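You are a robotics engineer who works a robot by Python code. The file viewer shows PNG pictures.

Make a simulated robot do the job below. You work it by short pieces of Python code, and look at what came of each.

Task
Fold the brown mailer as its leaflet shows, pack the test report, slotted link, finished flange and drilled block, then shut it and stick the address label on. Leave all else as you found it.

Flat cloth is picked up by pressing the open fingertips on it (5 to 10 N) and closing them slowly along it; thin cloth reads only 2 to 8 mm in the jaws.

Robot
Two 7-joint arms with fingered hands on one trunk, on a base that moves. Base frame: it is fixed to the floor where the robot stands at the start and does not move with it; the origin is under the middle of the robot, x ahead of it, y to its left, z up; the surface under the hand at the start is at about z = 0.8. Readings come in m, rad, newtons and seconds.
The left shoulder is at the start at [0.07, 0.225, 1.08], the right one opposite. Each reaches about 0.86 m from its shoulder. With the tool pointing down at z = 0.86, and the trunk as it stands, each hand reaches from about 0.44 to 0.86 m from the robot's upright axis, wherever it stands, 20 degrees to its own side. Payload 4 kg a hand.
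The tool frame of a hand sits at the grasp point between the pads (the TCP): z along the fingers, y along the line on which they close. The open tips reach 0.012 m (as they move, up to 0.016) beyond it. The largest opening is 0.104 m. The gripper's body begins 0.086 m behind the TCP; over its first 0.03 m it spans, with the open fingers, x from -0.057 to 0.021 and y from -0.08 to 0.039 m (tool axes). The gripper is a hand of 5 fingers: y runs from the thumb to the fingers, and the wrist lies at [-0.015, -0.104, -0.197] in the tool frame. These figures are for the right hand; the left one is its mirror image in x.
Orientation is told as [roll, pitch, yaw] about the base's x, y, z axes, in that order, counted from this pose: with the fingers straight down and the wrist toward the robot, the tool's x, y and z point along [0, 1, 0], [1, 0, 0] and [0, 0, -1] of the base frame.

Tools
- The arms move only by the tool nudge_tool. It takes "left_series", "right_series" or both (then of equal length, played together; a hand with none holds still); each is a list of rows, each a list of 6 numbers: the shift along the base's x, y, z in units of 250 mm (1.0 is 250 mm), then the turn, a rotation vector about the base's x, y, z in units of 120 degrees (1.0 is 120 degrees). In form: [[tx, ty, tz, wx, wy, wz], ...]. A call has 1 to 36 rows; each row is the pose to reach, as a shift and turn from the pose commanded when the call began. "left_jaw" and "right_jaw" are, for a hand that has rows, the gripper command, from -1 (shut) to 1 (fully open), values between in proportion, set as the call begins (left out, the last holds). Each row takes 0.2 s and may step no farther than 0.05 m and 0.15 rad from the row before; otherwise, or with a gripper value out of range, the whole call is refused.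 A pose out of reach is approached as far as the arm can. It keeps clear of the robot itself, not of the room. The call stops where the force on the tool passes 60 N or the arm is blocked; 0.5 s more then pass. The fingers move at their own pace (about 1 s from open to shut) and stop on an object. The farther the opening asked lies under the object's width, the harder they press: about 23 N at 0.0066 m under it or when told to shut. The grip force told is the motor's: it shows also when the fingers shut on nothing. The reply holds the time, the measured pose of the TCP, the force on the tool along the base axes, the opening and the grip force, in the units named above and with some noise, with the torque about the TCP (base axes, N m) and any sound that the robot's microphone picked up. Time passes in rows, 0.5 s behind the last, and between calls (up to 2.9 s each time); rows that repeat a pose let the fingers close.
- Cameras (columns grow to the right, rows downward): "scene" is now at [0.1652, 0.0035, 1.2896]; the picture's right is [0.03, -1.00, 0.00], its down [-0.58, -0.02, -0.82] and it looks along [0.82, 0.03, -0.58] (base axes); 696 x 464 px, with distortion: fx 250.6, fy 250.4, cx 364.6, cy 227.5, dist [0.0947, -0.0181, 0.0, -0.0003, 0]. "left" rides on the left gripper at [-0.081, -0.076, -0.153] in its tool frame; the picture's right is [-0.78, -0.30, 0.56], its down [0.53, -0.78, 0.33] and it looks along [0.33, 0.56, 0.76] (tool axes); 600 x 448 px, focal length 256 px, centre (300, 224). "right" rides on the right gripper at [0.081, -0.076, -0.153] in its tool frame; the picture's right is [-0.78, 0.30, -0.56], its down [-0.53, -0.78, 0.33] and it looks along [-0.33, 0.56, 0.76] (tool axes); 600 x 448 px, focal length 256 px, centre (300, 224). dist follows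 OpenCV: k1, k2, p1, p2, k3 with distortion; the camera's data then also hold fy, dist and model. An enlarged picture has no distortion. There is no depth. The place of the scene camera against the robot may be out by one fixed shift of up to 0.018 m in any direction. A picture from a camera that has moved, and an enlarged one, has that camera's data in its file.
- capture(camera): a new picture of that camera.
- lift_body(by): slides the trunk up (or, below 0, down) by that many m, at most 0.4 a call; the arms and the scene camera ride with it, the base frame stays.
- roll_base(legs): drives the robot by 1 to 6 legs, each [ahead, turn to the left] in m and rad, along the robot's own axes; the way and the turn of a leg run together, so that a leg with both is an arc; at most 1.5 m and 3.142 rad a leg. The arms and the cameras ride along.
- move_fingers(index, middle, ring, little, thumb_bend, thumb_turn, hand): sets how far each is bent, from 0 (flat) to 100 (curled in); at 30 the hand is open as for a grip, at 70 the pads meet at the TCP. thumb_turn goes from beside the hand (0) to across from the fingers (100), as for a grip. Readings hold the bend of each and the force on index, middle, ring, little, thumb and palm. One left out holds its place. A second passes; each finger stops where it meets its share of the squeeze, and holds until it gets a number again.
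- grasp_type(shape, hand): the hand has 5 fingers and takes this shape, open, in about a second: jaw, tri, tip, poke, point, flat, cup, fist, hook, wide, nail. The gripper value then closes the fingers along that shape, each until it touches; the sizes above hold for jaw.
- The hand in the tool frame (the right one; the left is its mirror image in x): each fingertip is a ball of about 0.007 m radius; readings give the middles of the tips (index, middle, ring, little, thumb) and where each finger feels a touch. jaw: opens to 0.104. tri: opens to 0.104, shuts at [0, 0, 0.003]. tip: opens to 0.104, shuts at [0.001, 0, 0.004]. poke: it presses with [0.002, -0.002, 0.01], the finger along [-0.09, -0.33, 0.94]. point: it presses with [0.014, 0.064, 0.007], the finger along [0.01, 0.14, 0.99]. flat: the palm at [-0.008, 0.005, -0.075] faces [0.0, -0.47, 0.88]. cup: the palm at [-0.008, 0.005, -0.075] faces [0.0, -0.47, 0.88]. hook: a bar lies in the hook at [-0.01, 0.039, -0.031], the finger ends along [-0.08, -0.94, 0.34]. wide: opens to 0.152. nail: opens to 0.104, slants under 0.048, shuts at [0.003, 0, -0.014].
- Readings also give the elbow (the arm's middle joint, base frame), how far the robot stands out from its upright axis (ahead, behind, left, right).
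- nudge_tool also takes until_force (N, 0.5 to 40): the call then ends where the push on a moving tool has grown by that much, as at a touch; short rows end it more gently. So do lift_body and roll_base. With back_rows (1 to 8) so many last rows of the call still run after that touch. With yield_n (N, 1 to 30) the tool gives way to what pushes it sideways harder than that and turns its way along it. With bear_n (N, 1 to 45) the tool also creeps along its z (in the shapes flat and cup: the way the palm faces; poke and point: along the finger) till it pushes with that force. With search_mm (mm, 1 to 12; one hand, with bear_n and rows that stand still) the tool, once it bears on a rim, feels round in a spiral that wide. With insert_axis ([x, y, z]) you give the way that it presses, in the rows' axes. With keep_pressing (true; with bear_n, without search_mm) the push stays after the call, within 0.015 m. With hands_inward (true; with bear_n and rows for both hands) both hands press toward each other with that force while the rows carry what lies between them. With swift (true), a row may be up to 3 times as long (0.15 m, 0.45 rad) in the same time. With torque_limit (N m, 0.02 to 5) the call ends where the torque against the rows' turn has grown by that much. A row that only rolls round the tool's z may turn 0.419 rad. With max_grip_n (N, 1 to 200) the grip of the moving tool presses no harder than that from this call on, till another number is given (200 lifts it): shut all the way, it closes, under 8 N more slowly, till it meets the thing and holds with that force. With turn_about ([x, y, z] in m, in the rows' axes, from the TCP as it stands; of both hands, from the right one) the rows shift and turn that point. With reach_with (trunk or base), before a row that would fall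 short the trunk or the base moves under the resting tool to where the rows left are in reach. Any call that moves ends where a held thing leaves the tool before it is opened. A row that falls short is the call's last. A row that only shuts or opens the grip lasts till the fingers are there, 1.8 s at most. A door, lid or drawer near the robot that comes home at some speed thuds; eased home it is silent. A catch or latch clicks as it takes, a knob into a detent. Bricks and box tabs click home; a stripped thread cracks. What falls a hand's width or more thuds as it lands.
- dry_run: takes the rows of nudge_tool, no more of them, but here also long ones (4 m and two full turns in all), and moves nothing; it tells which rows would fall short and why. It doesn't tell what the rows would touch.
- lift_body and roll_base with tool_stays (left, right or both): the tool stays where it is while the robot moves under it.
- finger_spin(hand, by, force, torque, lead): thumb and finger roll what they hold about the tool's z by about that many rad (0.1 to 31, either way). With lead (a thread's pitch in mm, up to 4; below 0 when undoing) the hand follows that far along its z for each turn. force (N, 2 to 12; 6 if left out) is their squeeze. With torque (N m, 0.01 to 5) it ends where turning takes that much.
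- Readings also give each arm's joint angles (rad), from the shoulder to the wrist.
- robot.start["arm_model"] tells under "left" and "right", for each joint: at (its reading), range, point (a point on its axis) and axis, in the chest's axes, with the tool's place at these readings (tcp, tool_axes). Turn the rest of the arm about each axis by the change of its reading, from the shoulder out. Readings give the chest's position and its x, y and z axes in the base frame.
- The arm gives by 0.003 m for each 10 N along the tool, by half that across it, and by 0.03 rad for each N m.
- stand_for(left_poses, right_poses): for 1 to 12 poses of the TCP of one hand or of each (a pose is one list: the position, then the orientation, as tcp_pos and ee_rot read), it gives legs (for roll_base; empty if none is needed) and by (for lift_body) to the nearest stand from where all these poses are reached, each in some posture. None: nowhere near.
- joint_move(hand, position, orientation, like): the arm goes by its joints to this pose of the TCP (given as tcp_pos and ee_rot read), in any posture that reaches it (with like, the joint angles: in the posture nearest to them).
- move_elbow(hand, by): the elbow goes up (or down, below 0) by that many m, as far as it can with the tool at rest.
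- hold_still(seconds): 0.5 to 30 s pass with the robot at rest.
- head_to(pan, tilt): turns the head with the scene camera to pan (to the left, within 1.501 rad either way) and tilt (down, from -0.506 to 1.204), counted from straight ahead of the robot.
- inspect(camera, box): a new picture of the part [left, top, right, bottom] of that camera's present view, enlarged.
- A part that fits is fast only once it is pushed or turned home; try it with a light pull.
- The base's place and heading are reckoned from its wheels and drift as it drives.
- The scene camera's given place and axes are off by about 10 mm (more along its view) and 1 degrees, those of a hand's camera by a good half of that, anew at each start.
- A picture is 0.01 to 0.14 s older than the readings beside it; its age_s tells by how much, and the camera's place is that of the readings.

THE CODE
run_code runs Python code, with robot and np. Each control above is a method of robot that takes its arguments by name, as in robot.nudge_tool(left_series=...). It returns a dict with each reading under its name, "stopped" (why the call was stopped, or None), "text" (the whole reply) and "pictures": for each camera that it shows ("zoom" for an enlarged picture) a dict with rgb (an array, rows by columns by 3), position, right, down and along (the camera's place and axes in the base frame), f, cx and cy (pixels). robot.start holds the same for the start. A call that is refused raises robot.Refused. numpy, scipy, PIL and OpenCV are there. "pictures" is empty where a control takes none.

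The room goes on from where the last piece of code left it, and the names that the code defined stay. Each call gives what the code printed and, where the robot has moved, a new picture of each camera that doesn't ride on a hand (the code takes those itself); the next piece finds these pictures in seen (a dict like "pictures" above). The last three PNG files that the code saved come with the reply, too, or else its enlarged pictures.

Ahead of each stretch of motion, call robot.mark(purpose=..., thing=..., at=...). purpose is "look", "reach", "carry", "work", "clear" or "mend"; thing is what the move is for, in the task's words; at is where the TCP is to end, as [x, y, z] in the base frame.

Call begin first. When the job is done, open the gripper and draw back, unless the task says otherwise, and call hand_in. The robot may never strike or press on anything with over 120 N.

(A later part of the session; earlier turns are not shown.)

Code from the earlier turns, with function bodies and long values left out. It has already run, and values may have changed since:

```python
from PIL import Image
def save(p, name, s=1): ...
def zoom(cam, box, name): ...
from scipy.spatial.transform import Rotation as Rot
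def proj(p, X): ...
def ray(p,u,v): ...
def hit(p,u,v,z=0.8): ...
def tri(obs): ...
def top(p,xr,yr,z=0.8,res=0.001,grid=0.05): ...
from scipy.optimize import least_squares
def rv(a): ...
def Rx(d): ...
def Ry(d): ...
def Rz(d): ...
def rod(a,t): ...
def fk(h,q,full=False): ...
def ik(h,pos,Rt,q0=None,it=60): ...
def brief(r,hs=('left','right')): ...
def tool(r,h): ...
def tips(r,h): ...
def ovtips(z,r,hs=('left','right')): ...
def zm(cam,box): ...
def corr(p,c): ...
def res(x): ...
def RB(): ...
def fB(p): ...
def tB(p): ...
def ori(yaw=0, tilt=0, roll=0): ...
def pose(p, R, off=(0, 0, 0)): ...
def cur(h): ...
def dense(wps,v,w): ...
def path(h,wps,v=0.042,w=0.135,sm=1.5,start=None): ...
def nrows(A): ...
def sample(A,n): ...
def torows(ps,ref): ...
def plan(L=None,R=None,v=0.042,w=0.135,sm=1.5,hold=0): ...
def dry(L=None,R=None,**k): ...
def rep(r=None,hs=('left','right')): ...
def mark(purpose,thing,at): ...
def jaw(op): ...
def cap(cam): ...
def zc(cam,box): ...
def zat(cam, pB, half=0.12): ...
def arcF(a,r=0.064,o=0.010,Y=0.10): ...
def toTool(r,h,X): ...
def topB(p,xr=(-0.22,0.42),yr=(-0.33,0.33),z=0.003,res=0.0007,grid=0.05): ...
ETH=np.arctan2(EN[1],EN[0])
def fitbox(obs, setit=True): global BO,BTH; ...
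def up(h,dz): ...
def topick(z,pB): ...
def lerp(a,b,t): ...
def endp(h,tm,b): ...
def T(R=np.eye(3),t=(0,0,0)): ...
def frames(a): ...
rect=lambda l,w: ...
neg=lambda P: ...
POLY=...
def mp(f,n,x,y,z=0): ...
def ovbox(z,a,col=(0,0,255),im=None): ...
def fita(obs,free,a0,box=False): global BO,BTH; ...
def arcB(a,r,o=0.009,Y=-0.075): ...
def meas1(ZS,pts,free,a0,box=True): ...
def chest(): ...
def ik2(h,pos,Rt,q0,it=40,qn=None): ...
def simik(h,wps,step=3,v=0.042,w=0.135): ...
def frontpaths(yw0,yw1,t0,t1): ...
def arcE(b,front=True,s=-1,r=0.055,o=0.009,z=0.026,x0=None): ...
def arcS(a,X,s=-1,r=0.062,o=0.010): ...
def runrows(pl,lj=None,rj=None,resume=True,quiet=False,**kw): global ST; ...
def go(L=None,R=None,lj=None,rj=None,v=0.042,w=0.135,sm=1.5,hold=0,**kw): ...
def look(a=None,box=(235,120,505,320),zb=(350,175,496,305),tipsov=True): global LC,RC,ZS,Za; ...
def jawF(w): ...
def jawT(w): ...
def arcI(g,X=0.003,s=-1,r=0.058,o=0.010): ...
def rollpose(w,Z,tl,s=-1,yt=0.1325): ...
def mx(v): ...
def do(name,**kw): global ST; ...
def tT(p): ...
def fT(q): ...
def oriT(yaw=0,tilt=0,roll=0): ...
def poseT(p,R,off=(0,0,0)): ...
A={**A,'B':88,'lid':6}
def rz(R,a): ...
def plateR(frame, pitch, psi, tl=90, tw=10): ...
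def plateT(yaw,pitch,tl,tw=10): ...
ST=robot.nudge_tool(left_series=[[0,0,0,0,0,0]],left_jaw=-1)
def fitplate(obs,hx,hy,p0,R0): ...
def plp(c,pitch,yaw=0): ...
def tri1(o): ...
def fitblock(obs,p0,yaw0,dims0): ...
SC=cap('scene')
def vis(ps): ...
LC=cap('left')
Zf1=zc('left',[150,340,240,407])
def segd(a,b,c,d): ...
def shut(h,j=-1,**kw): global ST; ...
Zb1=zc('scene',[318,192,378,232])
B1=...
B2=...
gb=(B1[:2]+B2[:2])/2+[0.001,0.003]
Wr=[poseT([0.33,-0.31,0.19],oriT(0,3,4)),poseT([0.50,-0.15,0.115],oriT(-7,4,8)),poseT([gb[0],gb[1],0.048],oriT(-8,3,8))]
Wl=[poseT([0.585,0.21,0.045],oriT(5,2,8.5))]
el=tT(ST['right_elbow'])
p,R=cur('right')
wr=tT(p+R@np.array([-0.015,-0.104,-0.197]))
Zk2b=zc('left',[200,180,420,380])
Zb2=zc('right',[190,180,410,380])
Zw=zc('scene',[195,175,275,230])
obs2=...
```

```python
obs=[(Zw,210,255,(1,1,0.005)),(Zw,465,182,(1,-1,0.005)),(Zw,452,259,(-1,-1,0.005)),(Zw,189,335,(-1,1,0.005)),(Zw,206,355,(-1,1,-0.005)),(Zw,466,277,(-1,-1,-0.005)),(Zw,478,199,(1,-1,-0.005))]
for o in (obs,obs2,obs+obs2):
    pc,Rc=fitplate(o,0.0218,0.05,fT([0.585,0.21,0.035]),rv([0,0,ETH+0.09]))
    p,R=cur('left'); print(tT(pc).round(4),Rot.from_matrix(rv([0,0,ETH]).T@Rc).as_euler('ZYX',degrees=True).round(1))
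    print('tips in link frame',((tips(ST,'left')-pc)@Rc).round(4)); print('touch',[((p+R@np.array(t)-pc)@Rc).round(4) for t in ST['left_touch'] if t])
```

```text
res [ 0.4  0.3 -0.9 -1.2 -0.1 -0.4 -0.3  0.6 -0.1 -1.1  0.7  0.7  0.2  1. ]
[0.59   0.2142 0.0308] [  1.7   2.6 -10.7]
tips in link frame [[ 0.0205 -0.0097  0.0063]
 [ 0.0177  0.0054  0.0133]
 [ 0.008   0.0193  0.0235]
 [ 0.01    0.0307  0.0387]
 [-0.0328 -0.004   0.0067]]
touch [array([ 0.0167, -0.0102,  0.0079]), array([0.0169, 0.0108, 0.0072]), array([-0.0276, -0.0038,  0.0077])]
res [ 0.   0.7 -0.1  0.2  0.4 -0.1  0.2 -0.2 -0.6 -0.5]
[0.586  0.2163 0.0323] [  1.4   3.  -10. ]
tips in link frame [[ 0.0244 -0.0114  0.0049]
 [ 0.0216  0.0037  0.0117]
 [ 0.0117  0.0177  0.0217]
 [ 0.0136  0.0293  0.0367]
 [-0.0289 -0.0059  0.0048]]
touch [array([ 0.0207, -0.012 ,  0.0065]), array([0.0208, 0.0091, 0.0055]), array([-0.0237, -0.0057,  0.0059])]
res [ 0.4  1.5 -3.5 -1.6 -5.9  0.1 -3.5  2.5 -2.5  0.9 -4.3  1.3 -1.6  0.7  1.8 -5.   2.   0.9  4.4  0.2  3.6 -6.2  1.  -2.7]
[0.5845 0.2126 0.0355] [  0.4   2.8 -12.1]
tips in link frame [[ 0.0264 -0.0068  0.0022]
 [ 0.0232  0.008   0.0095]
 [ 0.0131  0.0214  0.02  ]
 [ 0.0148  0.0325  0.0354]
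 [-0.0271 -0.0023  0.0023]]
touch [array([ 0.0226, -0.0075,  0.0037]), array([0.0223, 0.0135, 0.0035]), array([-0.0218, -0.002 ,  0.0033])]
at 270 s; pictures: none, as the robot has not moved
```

```python
mark('mend','slotted link',fT([0.575,0.19,0.0145]))
Rl=oriT(8,3,18)
go(L=[poseT([0.575,0.19,0.023],Rl)],R=[poseT([gb[0],gb[1],0.0175],oriT(-8,2.5,8))],v=0.012,resume=False)
go(L=[poseT([0.575,0.19,0.009],Rl)],v=0.005,until_force=3,resume=False)
print([tT(t).round(4) for t in tips(ST,'left')]); print([tT(t).round(4) for t in tips(ST,'right')])
Zw=zc('scene',[205,185,285,240]); save(Zw,'a.png'); Zk2b=zc('left',[200,180,420,380]); save(Zk2b,'b.png'); Zb2=zc('right',[190,180,410,380]); save(Zb2,'c.png')
```

```text
t 271.9 stopped: None
  left B [0.4526 0.1588 0.0238] yaw,tilt,roll [ 6.6  3.2 17.7] F [ 0.3 -0.7 -0.8] T [-0.04 -0.01  0.  ] open 0.0298 grip 23.3 ff [15.3, 7.3, 0.0, 0.0, 21.2, 0.0] elb [0.07 0.25 0.24]
  right B [ 0.4016 -0.1492  0.0157] yaw,tilt,roll [-9.9  2.7  8.1] F [-0.   0.3 -0.1] T [-0.01 -0.05  0.  ] open 0.0616 grip 0.0 ff [0.0, 0.0, 0.0, 0.0, 0.0, 0.1] elb [ 0.02 -0.32  0.28]
   left_touch : [[-0.0061, 0.0211, 0.0042], [0.0117, 0.0208, 0.011], None, None, [-0.0014, -0.0227, 0.0026]]
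   left joints allow a turn about the tool's z of : [1.222, -1.047]
   right joints allow a turn about the tool's z of : [0.349, -0.524]
t 273.4 stopped: stopped in row 5 (left hand): the force on the tool changed by as much as was asked; the commanded pose now lies on the row's line, as far along as the tool got
  left B [0.4531 0.1582 0.0144] yaw,tilt,roll [ 6.6  3.2 18.3] F [-0.4  0.7 -0.1] T [ 0.03 -0.02  0.02] open 0.0306 grip 22.9 ff [15.1, 9.9, 0.1, 0.0, 21.6, 0.0] elb [0.07 0.25 0.24]
   left_touch : [[-0.0062, 0.0215, 0.0039], [0.012, 0.021, 0.0119], None, None, [-0.0004, -0.0225, 0.0031]]
   left joints allow a turn about the tool's z of : [1.222, -1.047]
   stopped in row 5 (left hand) : the force on the tool changed by as much as was asked; the commanded pose now lies on the row's line, as far along as the tool got
[array([0.6012, 0.1878, 0.0102]), array([0.5963, 0.2039, 0.0154]), array([0.5853, 0.2157, 0.0247]), array([0.5873, 0.2275, 0.0401]), array([0.5476, 0.1864, 0.0105])]
[array([ 0.5711, -0.1187,  0.0142]), array([ 0.5697, -0.1358,  0.0121]), array([ 0.567 , -0.1518,  0.0125]), array([ 0.5666, -0.1694,  0.0247]), array([ 0.4942, -0.1134,  0.0106])]
at 273 s; pictures: scene, a.png, b.png, c.png
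```

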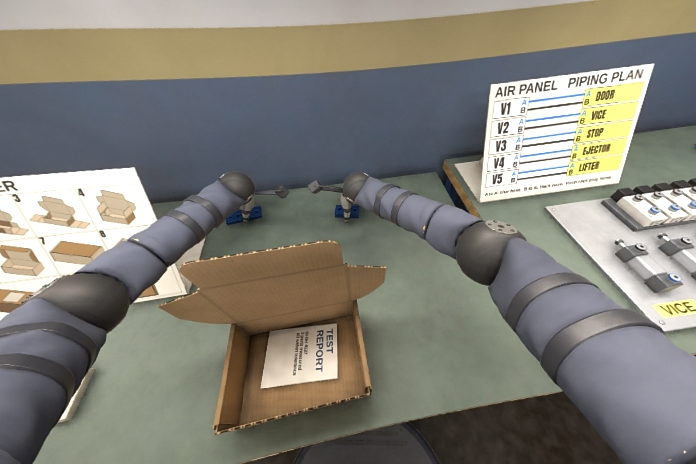

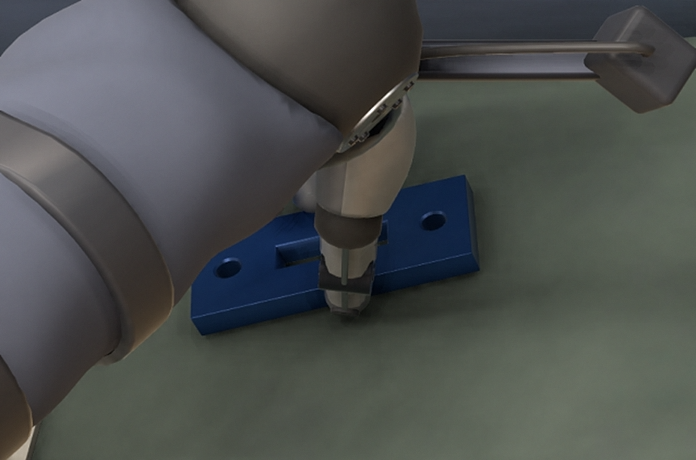

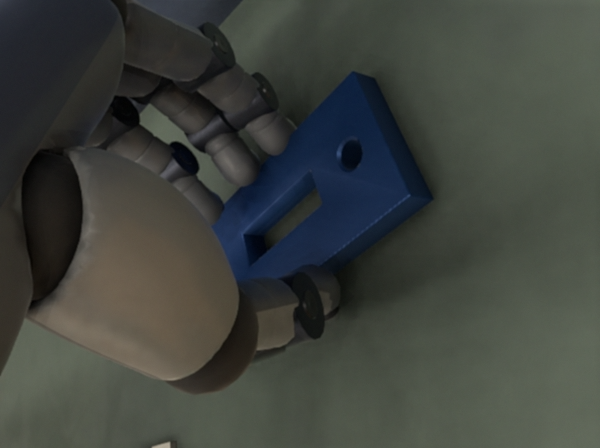

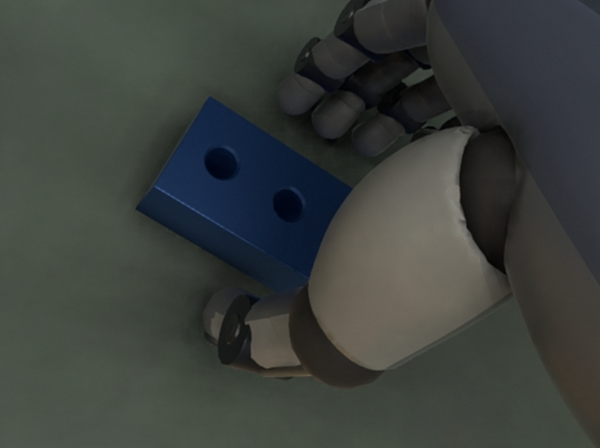

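```python
do('grasp_type',shape='tri',hand='left'); print(ST['left_fingertips'])
Zw=zc('scene',[205,185,285,240]); save(Zw,'a.png')
mark('mend','slotted link',fT([0.575,0.19,0.0125]))
go(L=[poseT([0.575,0.192,0.02],oriT(8,2,0))],R=[cur('right')],lj=jaw(0.06),rj=-1,w=0.09,resume=False)
print(ST['left_fingertips']); print([tT(t).round(4) for t in tips(ST,'left')]); print([tT(t).round(4) for t in tips(ST,'right')])
el=tT(ST['left_elbow']); p,R=cur('left'); wr=tT(p+R@np.array([0.015,-0.104,-0.197])); print('to leaflet edge',segd(el,wr,np.array([0.331,0.291,0]),np.array([0.484,0.291,0.263])).round(3))
Zw=zc('scene',[205,185,285,240]); save(Zw,'a.png'); Zk2b=zc('left',[200,180,420,380]); save(Zk2b,'b.png'); Zb2=zc('right',[190,180,410,380]); save(Zb2,'c.png')
```

```text
[[-0.0095, 0.0566, 0.0036], [0.0092, 0.0544, 0.005], [0.0244, -0.0068, -0.052], [0.0353, -0.0094, -0.0577], [-0.0002, -0.0545, 0.0026]]
t 276.1 stopped: None
  left B [0.4538 0.1591 0.0208] yaw,tilt,roll [6.3 1.5 0.1] F [ 0.2 -0.3 -0.3] T [-0.02  0.03  0.02] open 0.06 grip 0.0 ff [0.0, 0.0, 0.0, 0.0, 0.1, 0.0] elb [0.05 0.28 0.24]
  right B [ 0.4021 -0.1501  0.0168] yaw,tilt,roll [-9.9  2.7  8.1] F [ 0.9 -0.1  0.3] T [-0.02 -0.03  0.02] open 0.031 grip 11.6 ff [0.0, 1.3, 0.1, 0.0, 0.7, 0.0] elb [ 0.02 -0.32  0.28]
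   right_touch : [None, [-0.0096, 0.0095, 0.004], None, None, [-0.0009, -0.0239, 0.0033]]
   left joints allow a turn about the tool's z of : [1.047, -1.222]
   right joints allow a turn about the tool's z of : [0.524, -0.524]
[[-0.0086, 0.0364, 0.0043], [0.009, 0.0367, 0.0045], [0.0256, -0.0065, -0.0547], [0.0361, -0.0071, -0.0611], [0.0, -0.0388, 0.0029]]
[array([0.6131, 0.1867, 0.0175]), array([0.611 , 0.2042, 0.0173]), array([0.5644, 0.2144, 0.0753]), array([0.5621, 0.2247, 0.0817]), array([0.5375, 0.1848, 0.0169])]
[array([ 0.5556, -0.1172,  0.015 ]), array([ 0.5477, -0.133 ,  0.0114]), array([ 0.5438, -0.1496,  0.0137]), array([ 0.539 , -0.1655,  0.0232]), array([ 0.5021, -0.1149,  0.0122])]
to leaflet edge 0.09
at 276 s; pictures: scene, a.png, b.png, c.png
```

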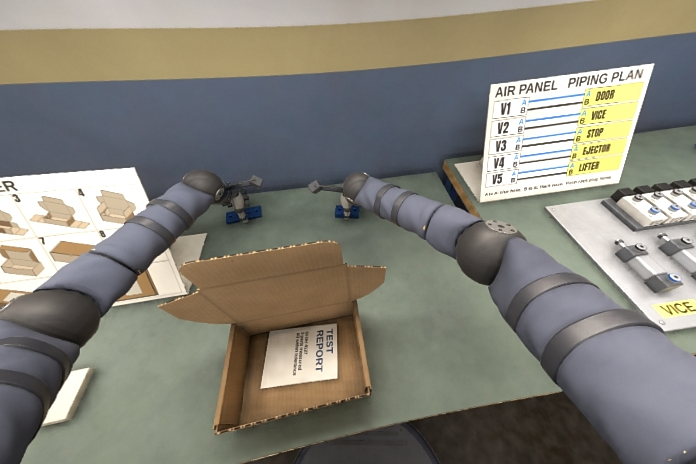

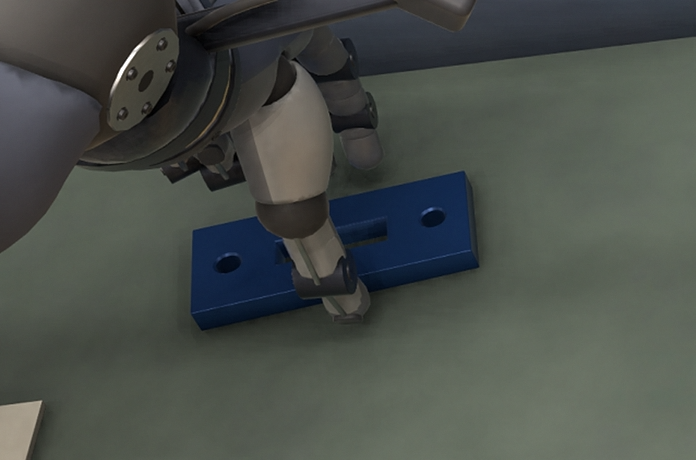

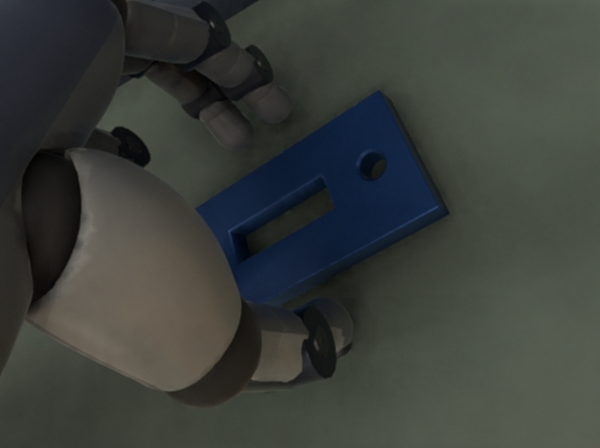

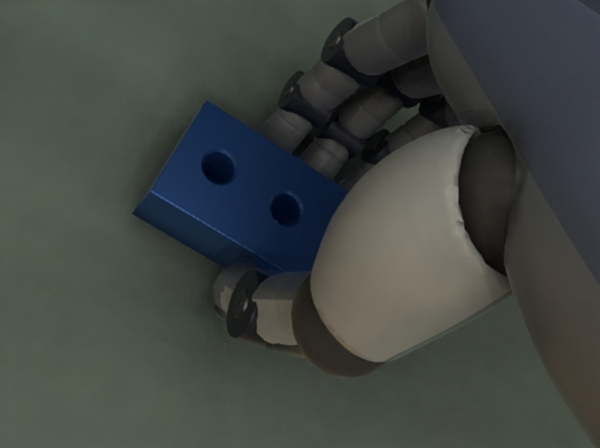

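```python
LK=fitblock([(Zk2b,380,90,(1,-1,1)),(Zk2b,440,205,(-1,-1,1)),(Zk2b,449,213,(-1,-1,0)),(Zk2b,372,167,(0,-0.74,1)),(Zk2b,386,97,(1,-1,0))],[0.575,0.19],6,[0.0435,0.1,0.01])
LS=fitblock([(Zw,192,230,(1,1,1)),(Zw,465,171,(1,-1,1)),(Zw,471,248,(-1,-1,1)),(Zw,190,313,(-1,1,1)),(Zw,202,331,(-1,1,0)),(Zw,479,267,(-1,-1,0))],[0.575,0.19],6,[0.0435,0.1,0.01])
```

```text
centre [0.5763 0.2003] yaw 9.4 dims [0.0454 0.1052 0.0065] res [-1.   0.2  0.8  1.6 -0.5 -1.5 -0.4 -0.7  1.1  0.3]
centre [0.5778 0.1941] yaw 8.5 dims [0.0433 0.0999 0.0103] res [ 0.2  0.4 -0.8 -0.4  0.1  0.7  0.  -0.5 -0.2 -0.3  0.8  0.1]
at 276 s; pictures: none, as the robot has not moved
```

```python
Rg=oriT(8.7,1.8,0)
go(L=[poseT([0.5765,0.196,0.015],Rg),poseT([0.5765,0.196,0.006],Rg)],v=0.005,until_force=4,resume=False)
print([tT(t).round(4) for t in tips(ST,'left')])
ST=robot.nudge_tool(left_series=[[0]*6]*3,left_jaw=-1,max_grip_n=14,bear_n=4); rep(); print([tT(t).round(4) for t in tips(ST,'left')])
Zk2b=zc('left',[200,180,420,380]); save(Zk2b,'b.png')
```

```text
t 277.5 stopped: stopped in row 5 (left hand): the force on the tool changed by as much as was asked; the commanded pose now lies on the row's line, as far along as the tool got
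  left B [0.4552 0.1662 0.0136] yaw,tilt,roll [6.7 2.1 0.1] F [-0.1 -0.6  1.5] T [0.03 0.02 0.02] open 0.0601 grip 0.0 ff [0.0, 0.0, 0.1, 0.1, 0.7, 0.0] elb [0.06 0.28 0.23]
   left_touch : [None, None, None, None, [-0.0039, -0.0424, 0.0124]]
   right_touch : [[0.006, 0.0139, 0.0034], [-0.0103, 0.0105, 0.0039], [-0.0277, 0.0077, 0.0003], None, [0.0003, -0.0234, 0.0026]]
   left joints allow a turn about the tool's z of : [1.047, -1.222]
   stopped in row 5 (left hand) : the force on the tool changed by as much as was asked; the commanded pose now lies on the row's line, as far along as the tool got
[array([0.6143, 0.1941, 0.0106]), array([0.6121, 0.2116, 0.0105]), array([0.5648, 0.2214, 0.068 ]), array([0.5624, 0.2316, 0.0744]), array([0.5387, 0.1917, 0.0093])]
t 279.9 stopped: None
  left B [0.4533 0.1659 0.0121] yaw,tilt,roll [6.7 1.9 0. ] F [-0.8  1.   3.6] T [-0.03  0.16  0.03] open 0.0389 grip 14.0 ff [5.7, 5.9, 0.0, 0.0, 15.4, 0.0] elb [0.05 0.28 0.24]
  right B [ 0.4028 -0.1503  0.0158] yaw,tilt,roll [-10.    2.7   8.1] F [-0.7 -0.4 -0.2] T [0.03 0.   0.  ] open 0.0223 grip 22.3 ff [12.3, 6.4, 5.0, 0.1, 24.1, 0.1] elb [ 0.02 -0.32  0.28]
   left_mean force : [-1.21, -0.21, 3.84]
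   left_touch : [[-0.0095, 0.0192, 0.0046], [0.0084, 0.0186, 0.0039], None, None, [-0.0005, -0.0265, 0.0054]]
   right_mean force : [-0.11, -0.25, 0.03]
   right_touch : [[0.0061, 0.0127, 0.0038], [-0.0099, 0.0119, 0.0048], [-0.0278, 0.0094, 0.0016], None, [-0.0004, -0.0234, 0.0035]]
   left joints allow a turn about the tool's z of : [1.047, -1.222]
[array([0.6002, 0.191 , 0.0092]), array([0.5981, 0.2084, 0.0086]), array([0.5638, 0.2207, 0.0758]), array([0.5607, 0.2318, 0.0803]), array([0.5461, 0.1933, 0.0083])]
at 280 s; pictures: scene, b.png
```

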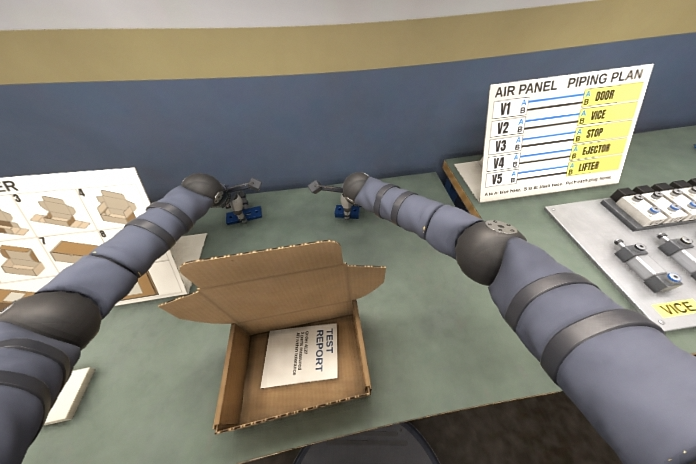

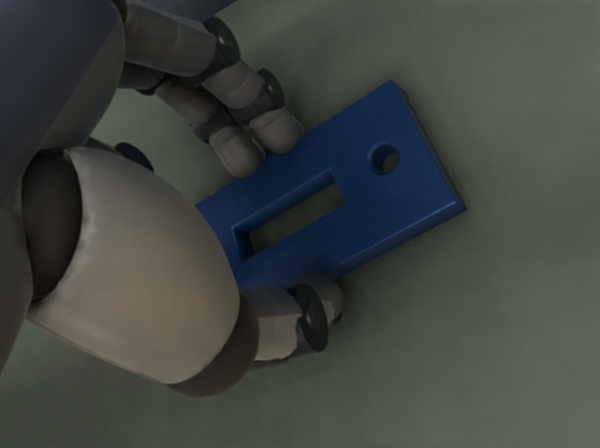

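```python
mark('carry','slotted link',fB([0.0,0.055,0.02]))
p,R=cur('left'); pr_,Rr_=cur('right')
go(L=[(p+[0,0,0.012],R,0.01),poseT([0.54,0.185,0.05],oriT(7,2,0))],R=[(pr_+[0,0,0.02],Rr_,0.014),poseT([0.49,-0.16,0.075],oriT(-8,3,6))],v=0.03,resume=False)
Zk2c=zc('left',[200,180,420,380]); Image.fromarray(np.hstack([Zk2b['rgb'],Zk2c['rgb']])).save('b.png'); Zb2=zc('right',[190,180,410,380]); save(Zb2,'c.png')
def rayT(p,u,v):
    o,d=ray(p,u,v) if len(ray(p,u,v))==2 else (p['position'],ray(p,u,v)); o=np.array(o); return tT(o),tT(o+d)-tT(o)
def band(p,cols,r0,r1):
    out=[]
    for c in cols:
        col=p['rgb'][r0:r1,c].astype(float); s=col[:,0]-col[:,2]; s=np.convolve(s,np.ones(3)/3,'same'); i=np.argmin(np.diff(s[2:-2]))+2
        out.append((c,r0+i+0.5))
    return out
for c,r in band(SC,[280,340,400,460],50,100):
    o,d=rayT(SC,c,r); print('S',c,r,[round(o[2]+d[2]*(U-o[0])/d[0],4) for U in (0.68,0.70,0.72)])
for c,r in band(LC,[1,2,3],5,120):
    o,d=rayT(LC,c,r); print('L',c,r,[round(o[2]+d[2]*(U-o[0])/d[0],4) for U in (0.68,0.70,0.72)])
```

```text
t 281.7 stopped: None
  left B [0.4192 0.1559 0.0492] yaw,tilt,roll [5.9 2.2 0.2] F [ 0.9  0.1 -1.8] T [ 0.02 -0.01  0.  ] open 0.0385 grip 14.5 ff [6.3, 5.8, 0.0, 0.0, 12.1, 0.1] elb [0.04 0.31 0.24]
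  right B [ 0.3588 -0.1864  0.0772] yaw,tilt,roll [-9.5  2.9  6.3] F [-0.3 -0.5 -1. ] T [ 0.03  0.02 -0.01] open 0.0223 grip 23.2 ff [11.8, 5.9, 5.6, 0.3, 23.6, 0.0] elb [ 0.01 -0.41  0.29]
   left_touch : [[-0.0088, 0.0203, 0.0036], [0.0075, 0.0183, 0.0037], None, None, [0.0001, -0.0239, 0.0034]]
   right_touch : [[0.006, 0.0132, 0.0041], [-0.0107, 0.0112, 0.0044], [-0.0271, 0.0095, 0.001], None, [-0.0016, -0.023, 0.0027]]
   left joints allow a turn about the tool's z of : [1.571, -1.571]
   right joints allow a turn about the tool's z of : [1.222, -1.571]
S 280 74.5 [np.float64(0.3498), np.float64(0.3429), np.float64(0.336)]
S 340 71.5 [np.float64(0.349), np.float64(0.3421), np.float64(0.3352)]
S 400 66.5 [np.float64(0.3497), np.float64(0.3428), np.float64(0.3359)]
S 460 60.5 [np.float64(0.3499), np.float64(0.3431), np.float64(0.3362)]
L 1 61.5 [np.float64(0.3355), np.float64(0.3435), np.float64(0.3515)]
L 2 60.5 [np.float64(0.3351), np.float64(0.3431), np.float64(0.351)]
L 3 32.5 [np.float64(0.3356), np.float64(0.3436), np.float64(0.3516)]
at 282 s; pictures: scene, b.png, c.png
```

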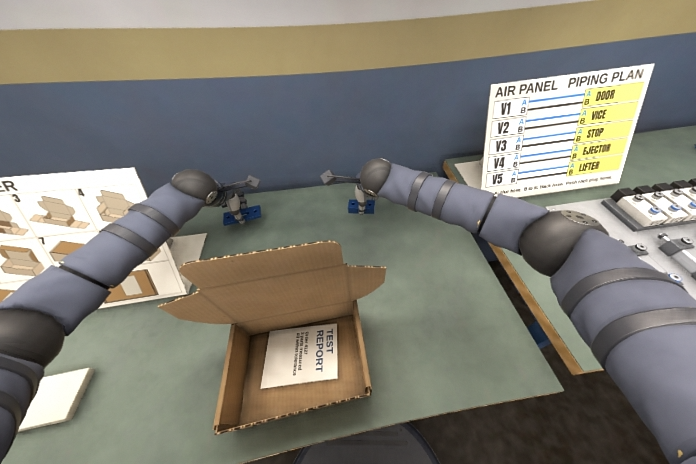

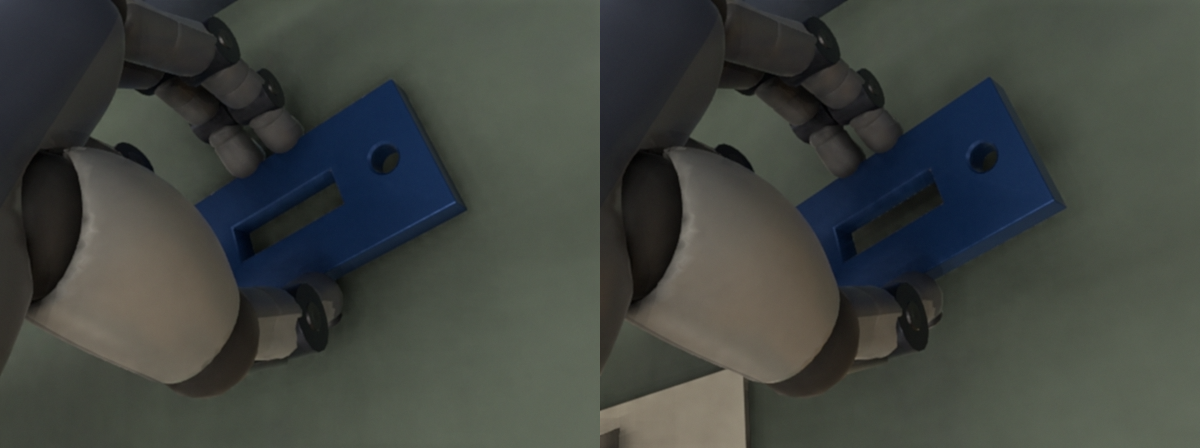

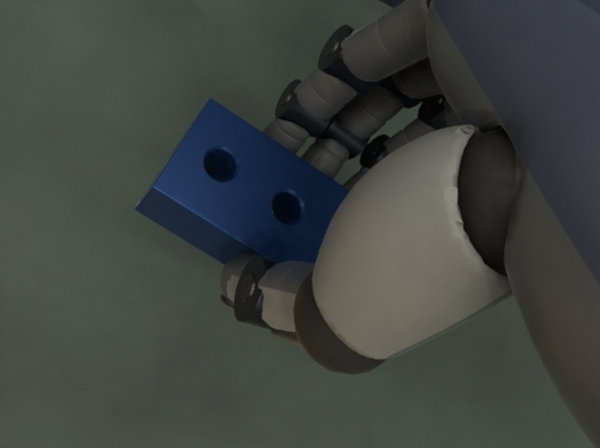

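```python
Wl=[poseT([0.43,0.19,0.125],oriT(4,2,0)),poseT([0.315,0.268,0.165],oriT(0,2,0))]
Wr=[poseT([0.42,-0.24,0.15],oriT(-6,3,4)),poseT([0.32,-0.33,0.2],oriT(-5,3,2))]
go(L=Wl,R=Wr,v=0.035,resume=False)
if not ST['stopped']:
    do('roll_base',legs=[[-0.19,0.0]]); rep()
    print(ST['robot x, y, heading'],tT(chest()[0]),np.degrees(ST['robot x, y, heading'][2]-ETH))
    for h in ('left','right'): print(h,tT(cur(h)[0]).round(3),tT(ST[h+'_elbow']).round(3))
Zk2c=zc('left',[200,180,420,380]); save(Zk2c,'c.png')
Za=zc('scene',[215,210,395,330]); save(Za,'a.png'); Image.fromarray(ovbox(Za,A)).save('b.png')
```

```text
t 284.3 stopped: None
  left B [0.1933 0.2428 0.1643] yaw,tilt,roll [-1.7  1.9 -0.1] F [ 0.6 -0.5 -1.2] T [ 0.01 -0.    0.02] open 0.0381 grip 14.1 ff [6.4, 5.7, 0.0, 0.1, 12.2, 0.0] elb [-0.14  0.46  0.45]
  right B [ 0.1831 -0.3548  0.1972] yaw,tilt,roll [-6.8  2.9  1.9] F [-0.1 -0.1 -1.2] T [-0.01 -0.01  0.  ] open 0.022 grip 23.1 ff [12.2, 5.5, 5.5, 0.3, 23.4, 0.1] elb [-0.14 -0.6   0.36]
   left_touch : [[-0.009, 0.0195, 0.003], [0.008, 0.0198, 0.0033], None, None, [-0.0004, -0.0246, 0.0034]]
   right_touch : [[0.0065, 0.0124, 0.0044], [-0.0112, 0.0106, 0.0045], [-0.0273, 0.0083, 0.0008], None, [-0.0009, -0.0229, 0.0031]]
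   left joints allow a turn about the tool's z of : [0.349, -1.047]
   right joints allow a turn about the tool's z of : [2.094, -3.665]
t 286.2 stopped: None
  left B [0.0095 0.2808 0.1667] yaw,tilt,roll [-1.7  1.9 -0.1] F [-0.4 -0.3 -0.7] T [ 0.02 -0.08 -0.01] open 0.0364 grip 13.9 ff [6.0, 6.3, 0.1, 0.0, 12.7, 0.0] elb [-0.32  0.49  0.45]
  right B [-0.0005 -0.3162  0.1972] yaw,tilt,roll [-6.9  3.   1.9] F [-0.5 -0.2 -1.5] T [-0.01  0.    0.  ] open 0.022 grip 22.9 ff [12.0, 5.6, 5.5, 0.1, 23.3, 0.0] elb [-0.32 -0.56  0.36]
   left_touch : [[-0.0085, 0.0193, 0.0045], [0.0092, 0.0196, 0.0051], None, None, [-0.0001, -0.0235, 0.0029]]
   right_touch : [[0.0058, 0.0128, 0.0037], [-0.0108, 0.0106, 0.0044], [-0.0266, 0.0091, 0.0011], None, [-0.0011, -0.0229, 0.0033]]
[0.1726, -0.4679, 0.025] [-0.36275892 -0.02719977  0.4012    ] -9.920322971380463
left [0.128 0.299 0.167] [-0.204  0.503  0.455]
right [ 0.135 -0.298  0.197] [-0.174 -0.551  0.36 ]
at 286 s; pictures: scene, c.png, a.png, b.png
```

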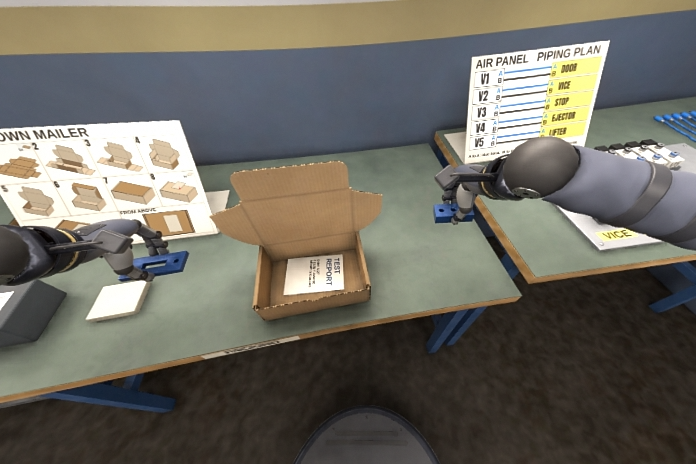

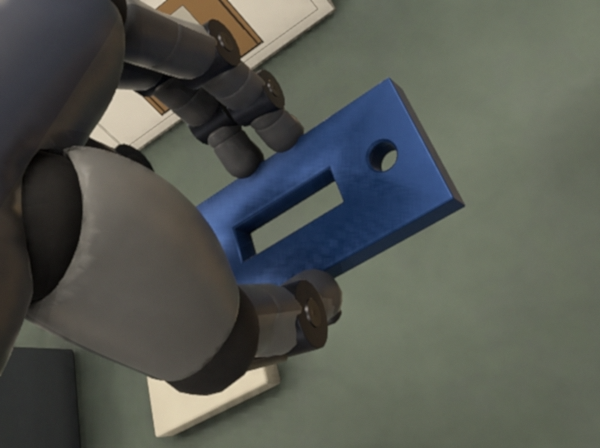

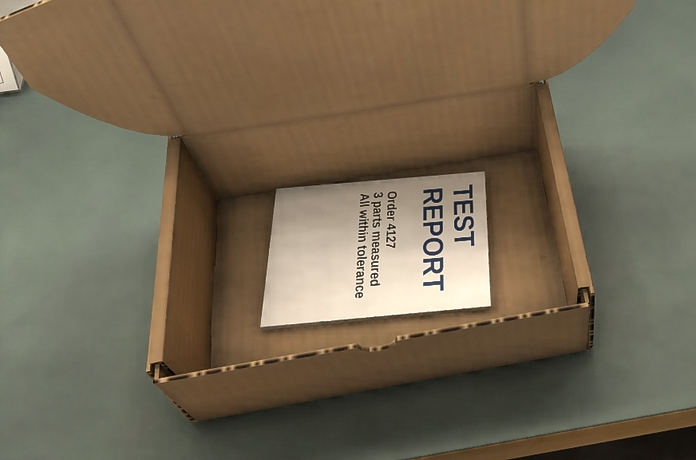

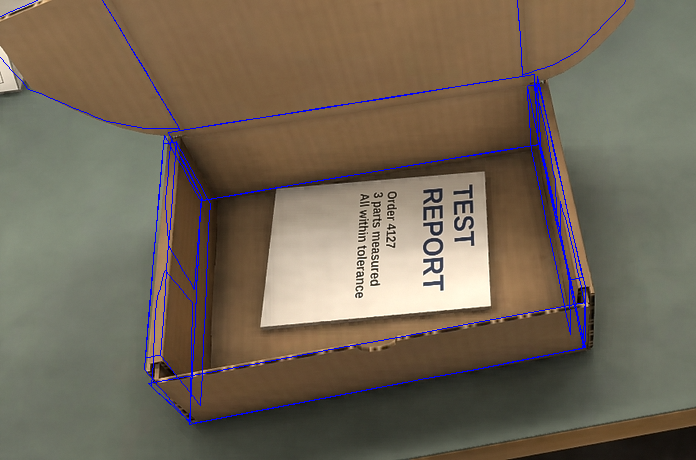

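```python
print([tB(hit(Za,*uv,0.807)).round(3) for uv in [(261,323),(491,304),(484,172),(276,189)]])
for n,m in [('F',POLY['F']),('base',POLY.get('base')),]: print(n,m)
print(POLY.keys()); print(POLY['lid'],POLY['tuck'],POLY['dL'])
print([ (tB(hit(Za,*uv,z))).round(4) for uv,z in [((195,421),0.8),((591,349),0.8),((156,379),0.881),((588,301),0.881),((169,136),0.881),((547,80),0.881)]])
Rl=ori(-88,2,5)
W=[pose([-0.01,0.2,0.16],ori(-35,2,2)),pose([-0.002,0.08,0.135],ori(-82,2,5)),pose([0.008,0.052,0.095],Rl),pose([0.012,0.052,0.02],Rl)]
simik('left',W,step=2); dry(L=W); print((RB().T@Rl).round(2))
```

```text
[array([-0.026,  0.079,  0.007]), array([-0.042, -0.068,  0.007]), array([ 0.061, -0.078,  0.007]), array([0.076, 0.069, 0.007])]
F [(0, -0.121), (0.076, -0.121), (0.076, 0.121), (0, 0.121)]
base [(-0.081, -0.1225), (0.081, -0.1225), (0.081, 0.1225), (-0.081, 0.1225)]
dict_keys(['base', 'F', 'B', 'lid', 'tuck', 'eFL', 'eFR', 'eBL', 'eBR', 'dL', 'dR', 'sL', 'sR', 'mL', 'mR', 'iL', 'iR'])
[(0, -0.113), (0.155, -0.113), (0.155, 0.113), (0, 0.113)] [(0, -0.105), (0.06, -0.102), (0.074, -0.088), (0.074, 0.088), (0.06, 0.102), (0, 0.105)] [(0, -0.002), (0.02, -0.009), (0.038, -0.022), (0.067, -0.066), (0.0696, -0.1244), (0, -0.151)]
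[array([-0.0791,  0.1197, -0.    ]), array([-0.082 , -0.1264,  0.    ]), array([-0.0866,  0.1159,  0.081 ]), array([-0.0883, -0.1226,  0.081 ]), array([0.0793, 0.1195, 0.081 ]), array([ 0.076 , -0.1289,  0.081 ])]
0 [ 0.62  1.74 -0.86  2.28  0.94 -0.86  1.02] 0.0003 elb [-0.32  0.5   0.44] wr [-0.1   0.3   0.36]
2 [ 0.9   1.68 -1.11  2.3   1.03 -0.82  0.73] 0.0002 elb [-0.32  0.5   0.42] wr [-0.1   0.29  0.36]
4 [ 1.02  1.61 -1.21  2.29  1.16 -0.78  0.43] 0.0 elb [-0.3   0.5   0.41] wr [-0.1   0.27  0.35]
6 [ 0.96  1.5  -1.14  2.24  1.3  -0.78  0.12] 0.0 elb [-0.27  0.49  0.38] wr [-0.08  0.25  0.35]
8 [ 0.72  1.33 -0.85  2.17  1.42 -0.89 -0.21] 0.0003 elb [-0.24  0.47  0.34] wr [-0.05  0.23  0.34]
10 [ 0.54  1.03 -0.56  2.07  1.43 -1.18 -0.51] 0.0 elb [-0.22  0.43  0.26] wr [-0.02  0.19  0.33]
12 [ 0.46  0.81 -0.54  1.91  1.33 -1.25 -0.74] 0.0001 elb [-0.21  0.38  0.2 ] wr [0.   0.16 0.27]
14 [ 0.4   0.77 -0.57  1.81  1.29 -1.17 -0.84] 0.0 elb [-0.22  0.37  0.18] wr [0.01 0.16 0.21]
rows 15 every row is in reach
left fingertips at the last pose, as now bent (base frame): [[0.642, -0.3, 0.815], [0.658, -0.295, 0.817], [0.659, -0.263, 0.887], [0.67, -0.259, 0.893], [0.635, -0.246, 0.815]]
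[[ 1.    0.03  0.09]
 [ 0.03 -1.   -0.03]
 [ 0.09  0.03 -1.  ]]
at 286 s; pictures: scene
```

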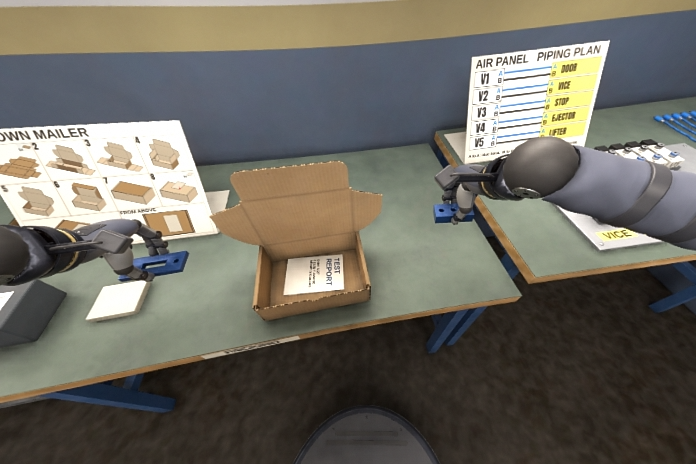

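```python
BO=fB([-0.001,-0.004,0])
Rl=ori(-89,1.5,3)
W=[pose([-0.012,0.2,0.16],ori(-35,2,2)),pose([-0.004,0.075,0.135],ori(-82,2,4)),pose([0.006,0.047,0.095],Rl),pose([0.011,0.047,0.028],Rl)]
mark('carry','slotted link',fB([0.011,0.047,0.02]))
go(L=W,v=0.035,resume=False)
if not ST['stopped']: go(L=[pose([0.011,0.047,0.016],Rl)],v=0.005,until_force=2.5,resume=False)
Za=zc('scene',[215,210,395,330]); save(Za,'a.png'); LC=cap('left'); save(LC,'b.png')
```

```text
t 289.2 stopped: stopped in row 13 (left hand): the held thing left the tool; the commanded pose is now the measured one
  left B [-0.0051  0.0762  0.1299] yaw,tilt,roll [-80.2   1.8   4.1] F [0.1 0.4 0.4] T [-0.03 -0.05 -0.01] open 0.0124 grip 0.0 ff [0.0, 0.0, 0.0, 0.0, 0.0, 0.0] elb [-0.2   0.43  0.27]
   right_touch : [[0.0062, 0.0135, 0.0041], [-0.0097, 0.0107, 0.0043], [-0.0266, 0.0086, 0.0003], None, [-0.0007, -0.0232, 0.0027]]
   left joints allow a turn about the tool's z of : [2.967, -1.745]
   heard : thud
   stopped in row 13 (left hand) : the held thing left the tool; the commanded pose is now the measured one
at 290 s; pictures: scene, a.png, b.png
```

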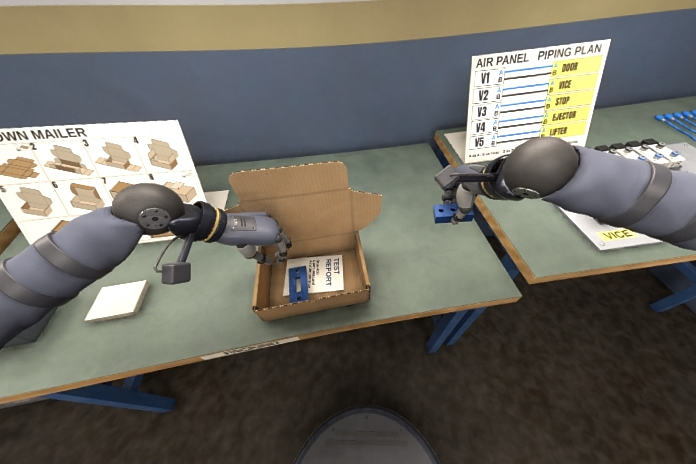

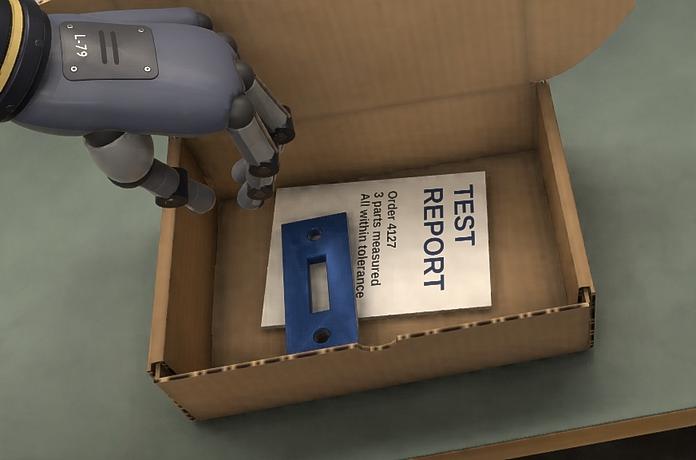

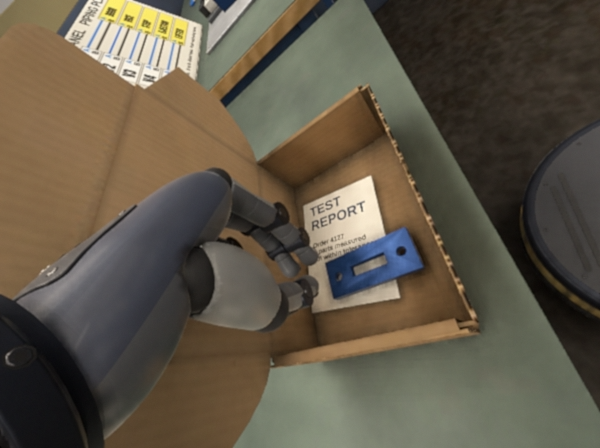

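```python
print('scene',[tB(hit(Za,*uv,0.817)).round(3) for uv in [(281,225),(346,212)]],[tB(hit(Za,*uv,0.817)).round(3) for uv in [(314,234),(323,335)]])
print('left',[tB(hit(LC,*uv,0.817)).round(3) for uv in [(326,259),(406,227),(424,265),(334,297)]])
print('report',[tB(hit(Za,*uv,0.807)).round(3) for uv in [(261,323),(491,304),(484,172),(276,189)]])
# flange: fit two circles to outline points
topP=[(310,124),(283,143),(258,190),(245,245),(246,305),(263,342),(284,335),(310,290),(328,240),(333,190),(328,145)]
botP=[(352,127),(365,150),(370,185),(365,235),(350,285),(332,325),(318,339)]
def f(x):
    r=[np.linalg.norm(tT(hit(Zf1,*uv,0.8+x[3]))[:2]-x[:2])-x[2] for uv in topP]+[np.linalg.norm(tT(hit(Zf1,*uv,0.8))[:2]-x[:2])-x[2] for uv in botP]
    return np.array(r)*1000
s=least_squares(f,[0.62,0.667,0.03,0.011],x_scale=0.001); print(s.x.round(4),s.fun.round(1))
Zb3=zc('right',[190,180,410,380]); Image.fromarray(np.hstack([Zb2['rgb'],Zb3['rgb']])).save('a.png')
```

```text
scene [array([0.04 , 0.067, 0.017]), array([0.042, 0.023, 0.017])] [array([0.029, 0.045, 0.017]), array([-0.046,  0.042,  0.017])]
left [array([0.036, 0.022, 0.017]), array([-0.062,  0.023,  0.017]), array([-0.064,  0.065,  0.017]), array([0.036, 0.068, 0.017])]
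report [array([-0.024,  0.083,  0.007]), array([-0.041, -0.064,  0.007]), array([ 0.062, -0.074,  0.007]), array([0.077, 0.073, 0.007])]
[0.6203 0.6647 0.0291 0.0116] [-0.5 -0.3  1.3  0.8 -1.5 -0.6  0.  -0.4  1.4  0.2 -0.5 -0.2 -0.5  0.1  0.2 -0.5  0.7  0.2]
at 290 s; pictures: a.png
```

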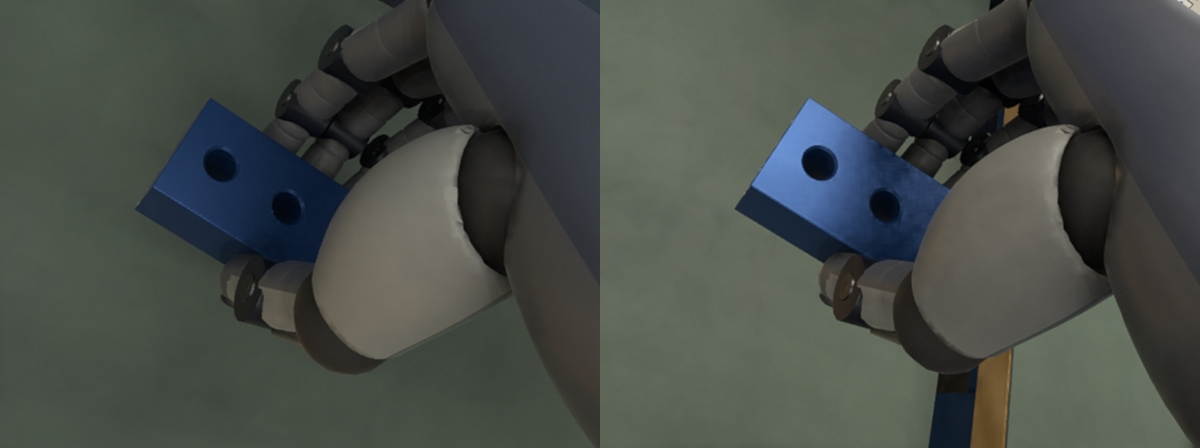

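```python
Rl=ori(-89,1.5,1)
mark('mend','slotted link',fB([0.013,0.047,0.02]))
go(L=[pose([-0.011,0.047,0.095],Rl),pose([-0.012,0.045,0.028],Rl),pose([-0.012,0.045,0.0198],Rl)+(0.01,)],lj=jaw(0.058),v=0.03,resume=False)
if not ST['stopped']:
    shut('left',max_grip_n=10)
Za=zc('scene',[215,210,395,330]); save(Za,'a.png'); LC=cap('left'); save(LC,'b.png')
```

```text
t 291.3 stopped: None
  left B [-0.0093  0.0448  0.021 ] yaw,tilt,roll [-88.8   1.6   1. ] F [-0.3  0.6 -0.5] T [-0.05 -0.01  0.  ] open 0.057 grip 0.1 ff [0.1, 0.0, 0.0, 0.0, 0.1, 0.0] elb [-0.2   0.39  0.22]
   right_touch : [[0.0056, 0.0125, 0.0042], [-0.01, 0.0105, 0.004], [-0.0282, 0.0088, -0.0003], None, [-0.0012, -0.0232, 0.0034]]
   left joints allow a turn about the tool's z of : [2.793, -2.618]
t 292.6 stopped: None
  left B [-0.0095  0.0449  0.0213] yaw,tilt,roll [-88.9   1.5   1.1] F [0.7 0.3 0. ] T [ 0.06 -0.02 -0.01] open 0.0406 grip 10.2 ff [2.7, 2.8, 0.0, 0.0, 6.5, 0.0] elb [-0.2   0.39  0.22]
   left_mean force : [-0.42, 0.3, 1.06]
   left_touch : [[-0.0077, 0.0198, 0.0035], [0.0076, 0.0203, 0.0044], None, None, [-0.0005, -0.0252, 0.0044]]
   right_mean force : [-0.17, -0.04, -1.33]
   right_touch : [[0.0056, 0.0122, 0.0041], [-0.0104, 0.0107, 0.0041], [-0.0281, 0.0088, -0.0002], None, [-0.0013, -0.023, 0.003]]
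   left joints allow a turn about the tool's z of : [2.793, -2.618]
[array([0.1086, 0.0325, 0.0178]), array([0.1241, 0.0341, 0.0179]), array([0.1387, 0.0683, 0.0788]), array([0.1494, 0.0702, 0.0848]), array([0.1137, 0.0885, 0.0177])]
at 293 s; pictures: scene, a.png, b.png
```

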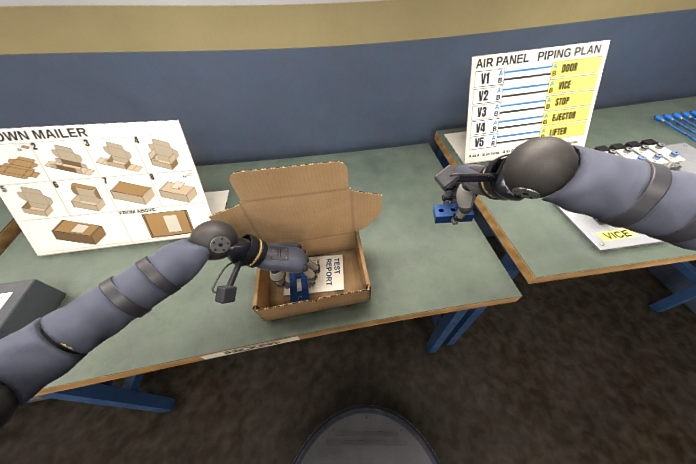

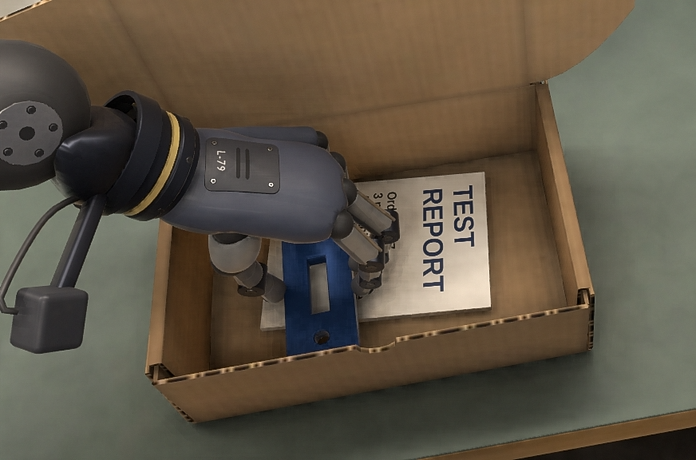

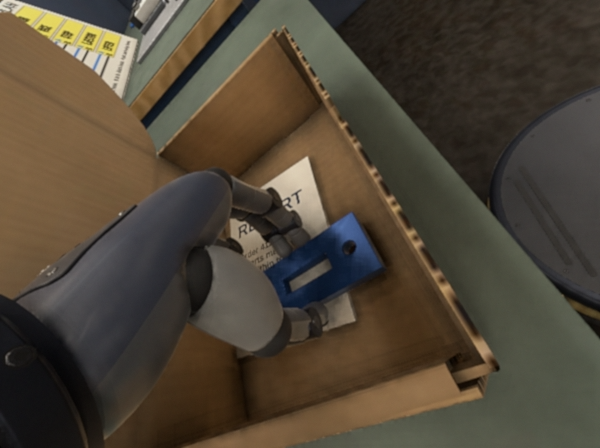

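```python
Rl=ori(-89,1.5,2)
go(L=[pose([0.0125,0.047,0.0213],Rl)],v=0.008,resume=False)
mark('clear','slotted link',fB([-0.03,0.12,0.2]))
ST=robot.nudge_tool(left_series=[[0]*6],left_jaw=jaw(0.056),max_grip_n=200)
go(L=[pose([0.008,0.047,0.075],Rl),pose([-0.002,0.06,0.12],ori(-82,2,2)),pose([-0.03,0.2,0.2],ori(-35,3,0))],resume=False)
Za=zc('scene',[215,210,395,330]); save(Za,'a.png'); Zl=zc('scene',[0,340,240,464]); save(Zl,'b.png'); Zr=zc('scene',[400,280,560,380]); save(Zr,'c.png')
```

```text
t 294.1 stopped: None
  left B [0.012  0.046  0.0205] yaw,tilt,roll [-89.3   1.5   1.5] F [-0.   0.3  2.2] T [ 0.02 -0.    0.01] open 0.0386 grip 9.4 ff [4.5, 4.5, 0.0, 0.0, 10.6, 0.0] elb [-0.19  0.38  0.22]
   left_touch : [[-0.0083, 0.021, 0.0044], [0.0086, 0.02, 0.004], None, None, [-0.0009, -0.0249, 0.0036]]
   right_touch : [[0.0059, 0.013, 0.0046], [-0.01, 0.0107, 0.0042], [-0.0287, 0.0088, 0.0007], None, [-0.0006, -0.0237, 0.0029]]
   left joints allow a turn about the tool's z of : [2.793, -2.618]
t 298.3 stopped: None
  left B [-0.0289  0.2     0.1996] yaw,tilt,roll [-34.9   3.2   0.2] F [-1.1  0.2  0. ] T [ 0.04 -0.01  0.03] open 0.0561 grip 0.1 ff [0.0, 0.1, 0.1, 0.1, 0.1, 0.0] elb [-0.32  0.5   0.47]
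   right_touch : [[0.0071, 0.0127, 0.0039], [-0.0114, 0.011, 0.0035], [-0.028, 0.0097, 0.0001], None, [-0.0009, -0.0228, 0.0036]]
   left joints allow a turn about the tool's z of : [3.665, -0.524]
at 298 s; pictures: scene, a.png, b.png, c.png
```

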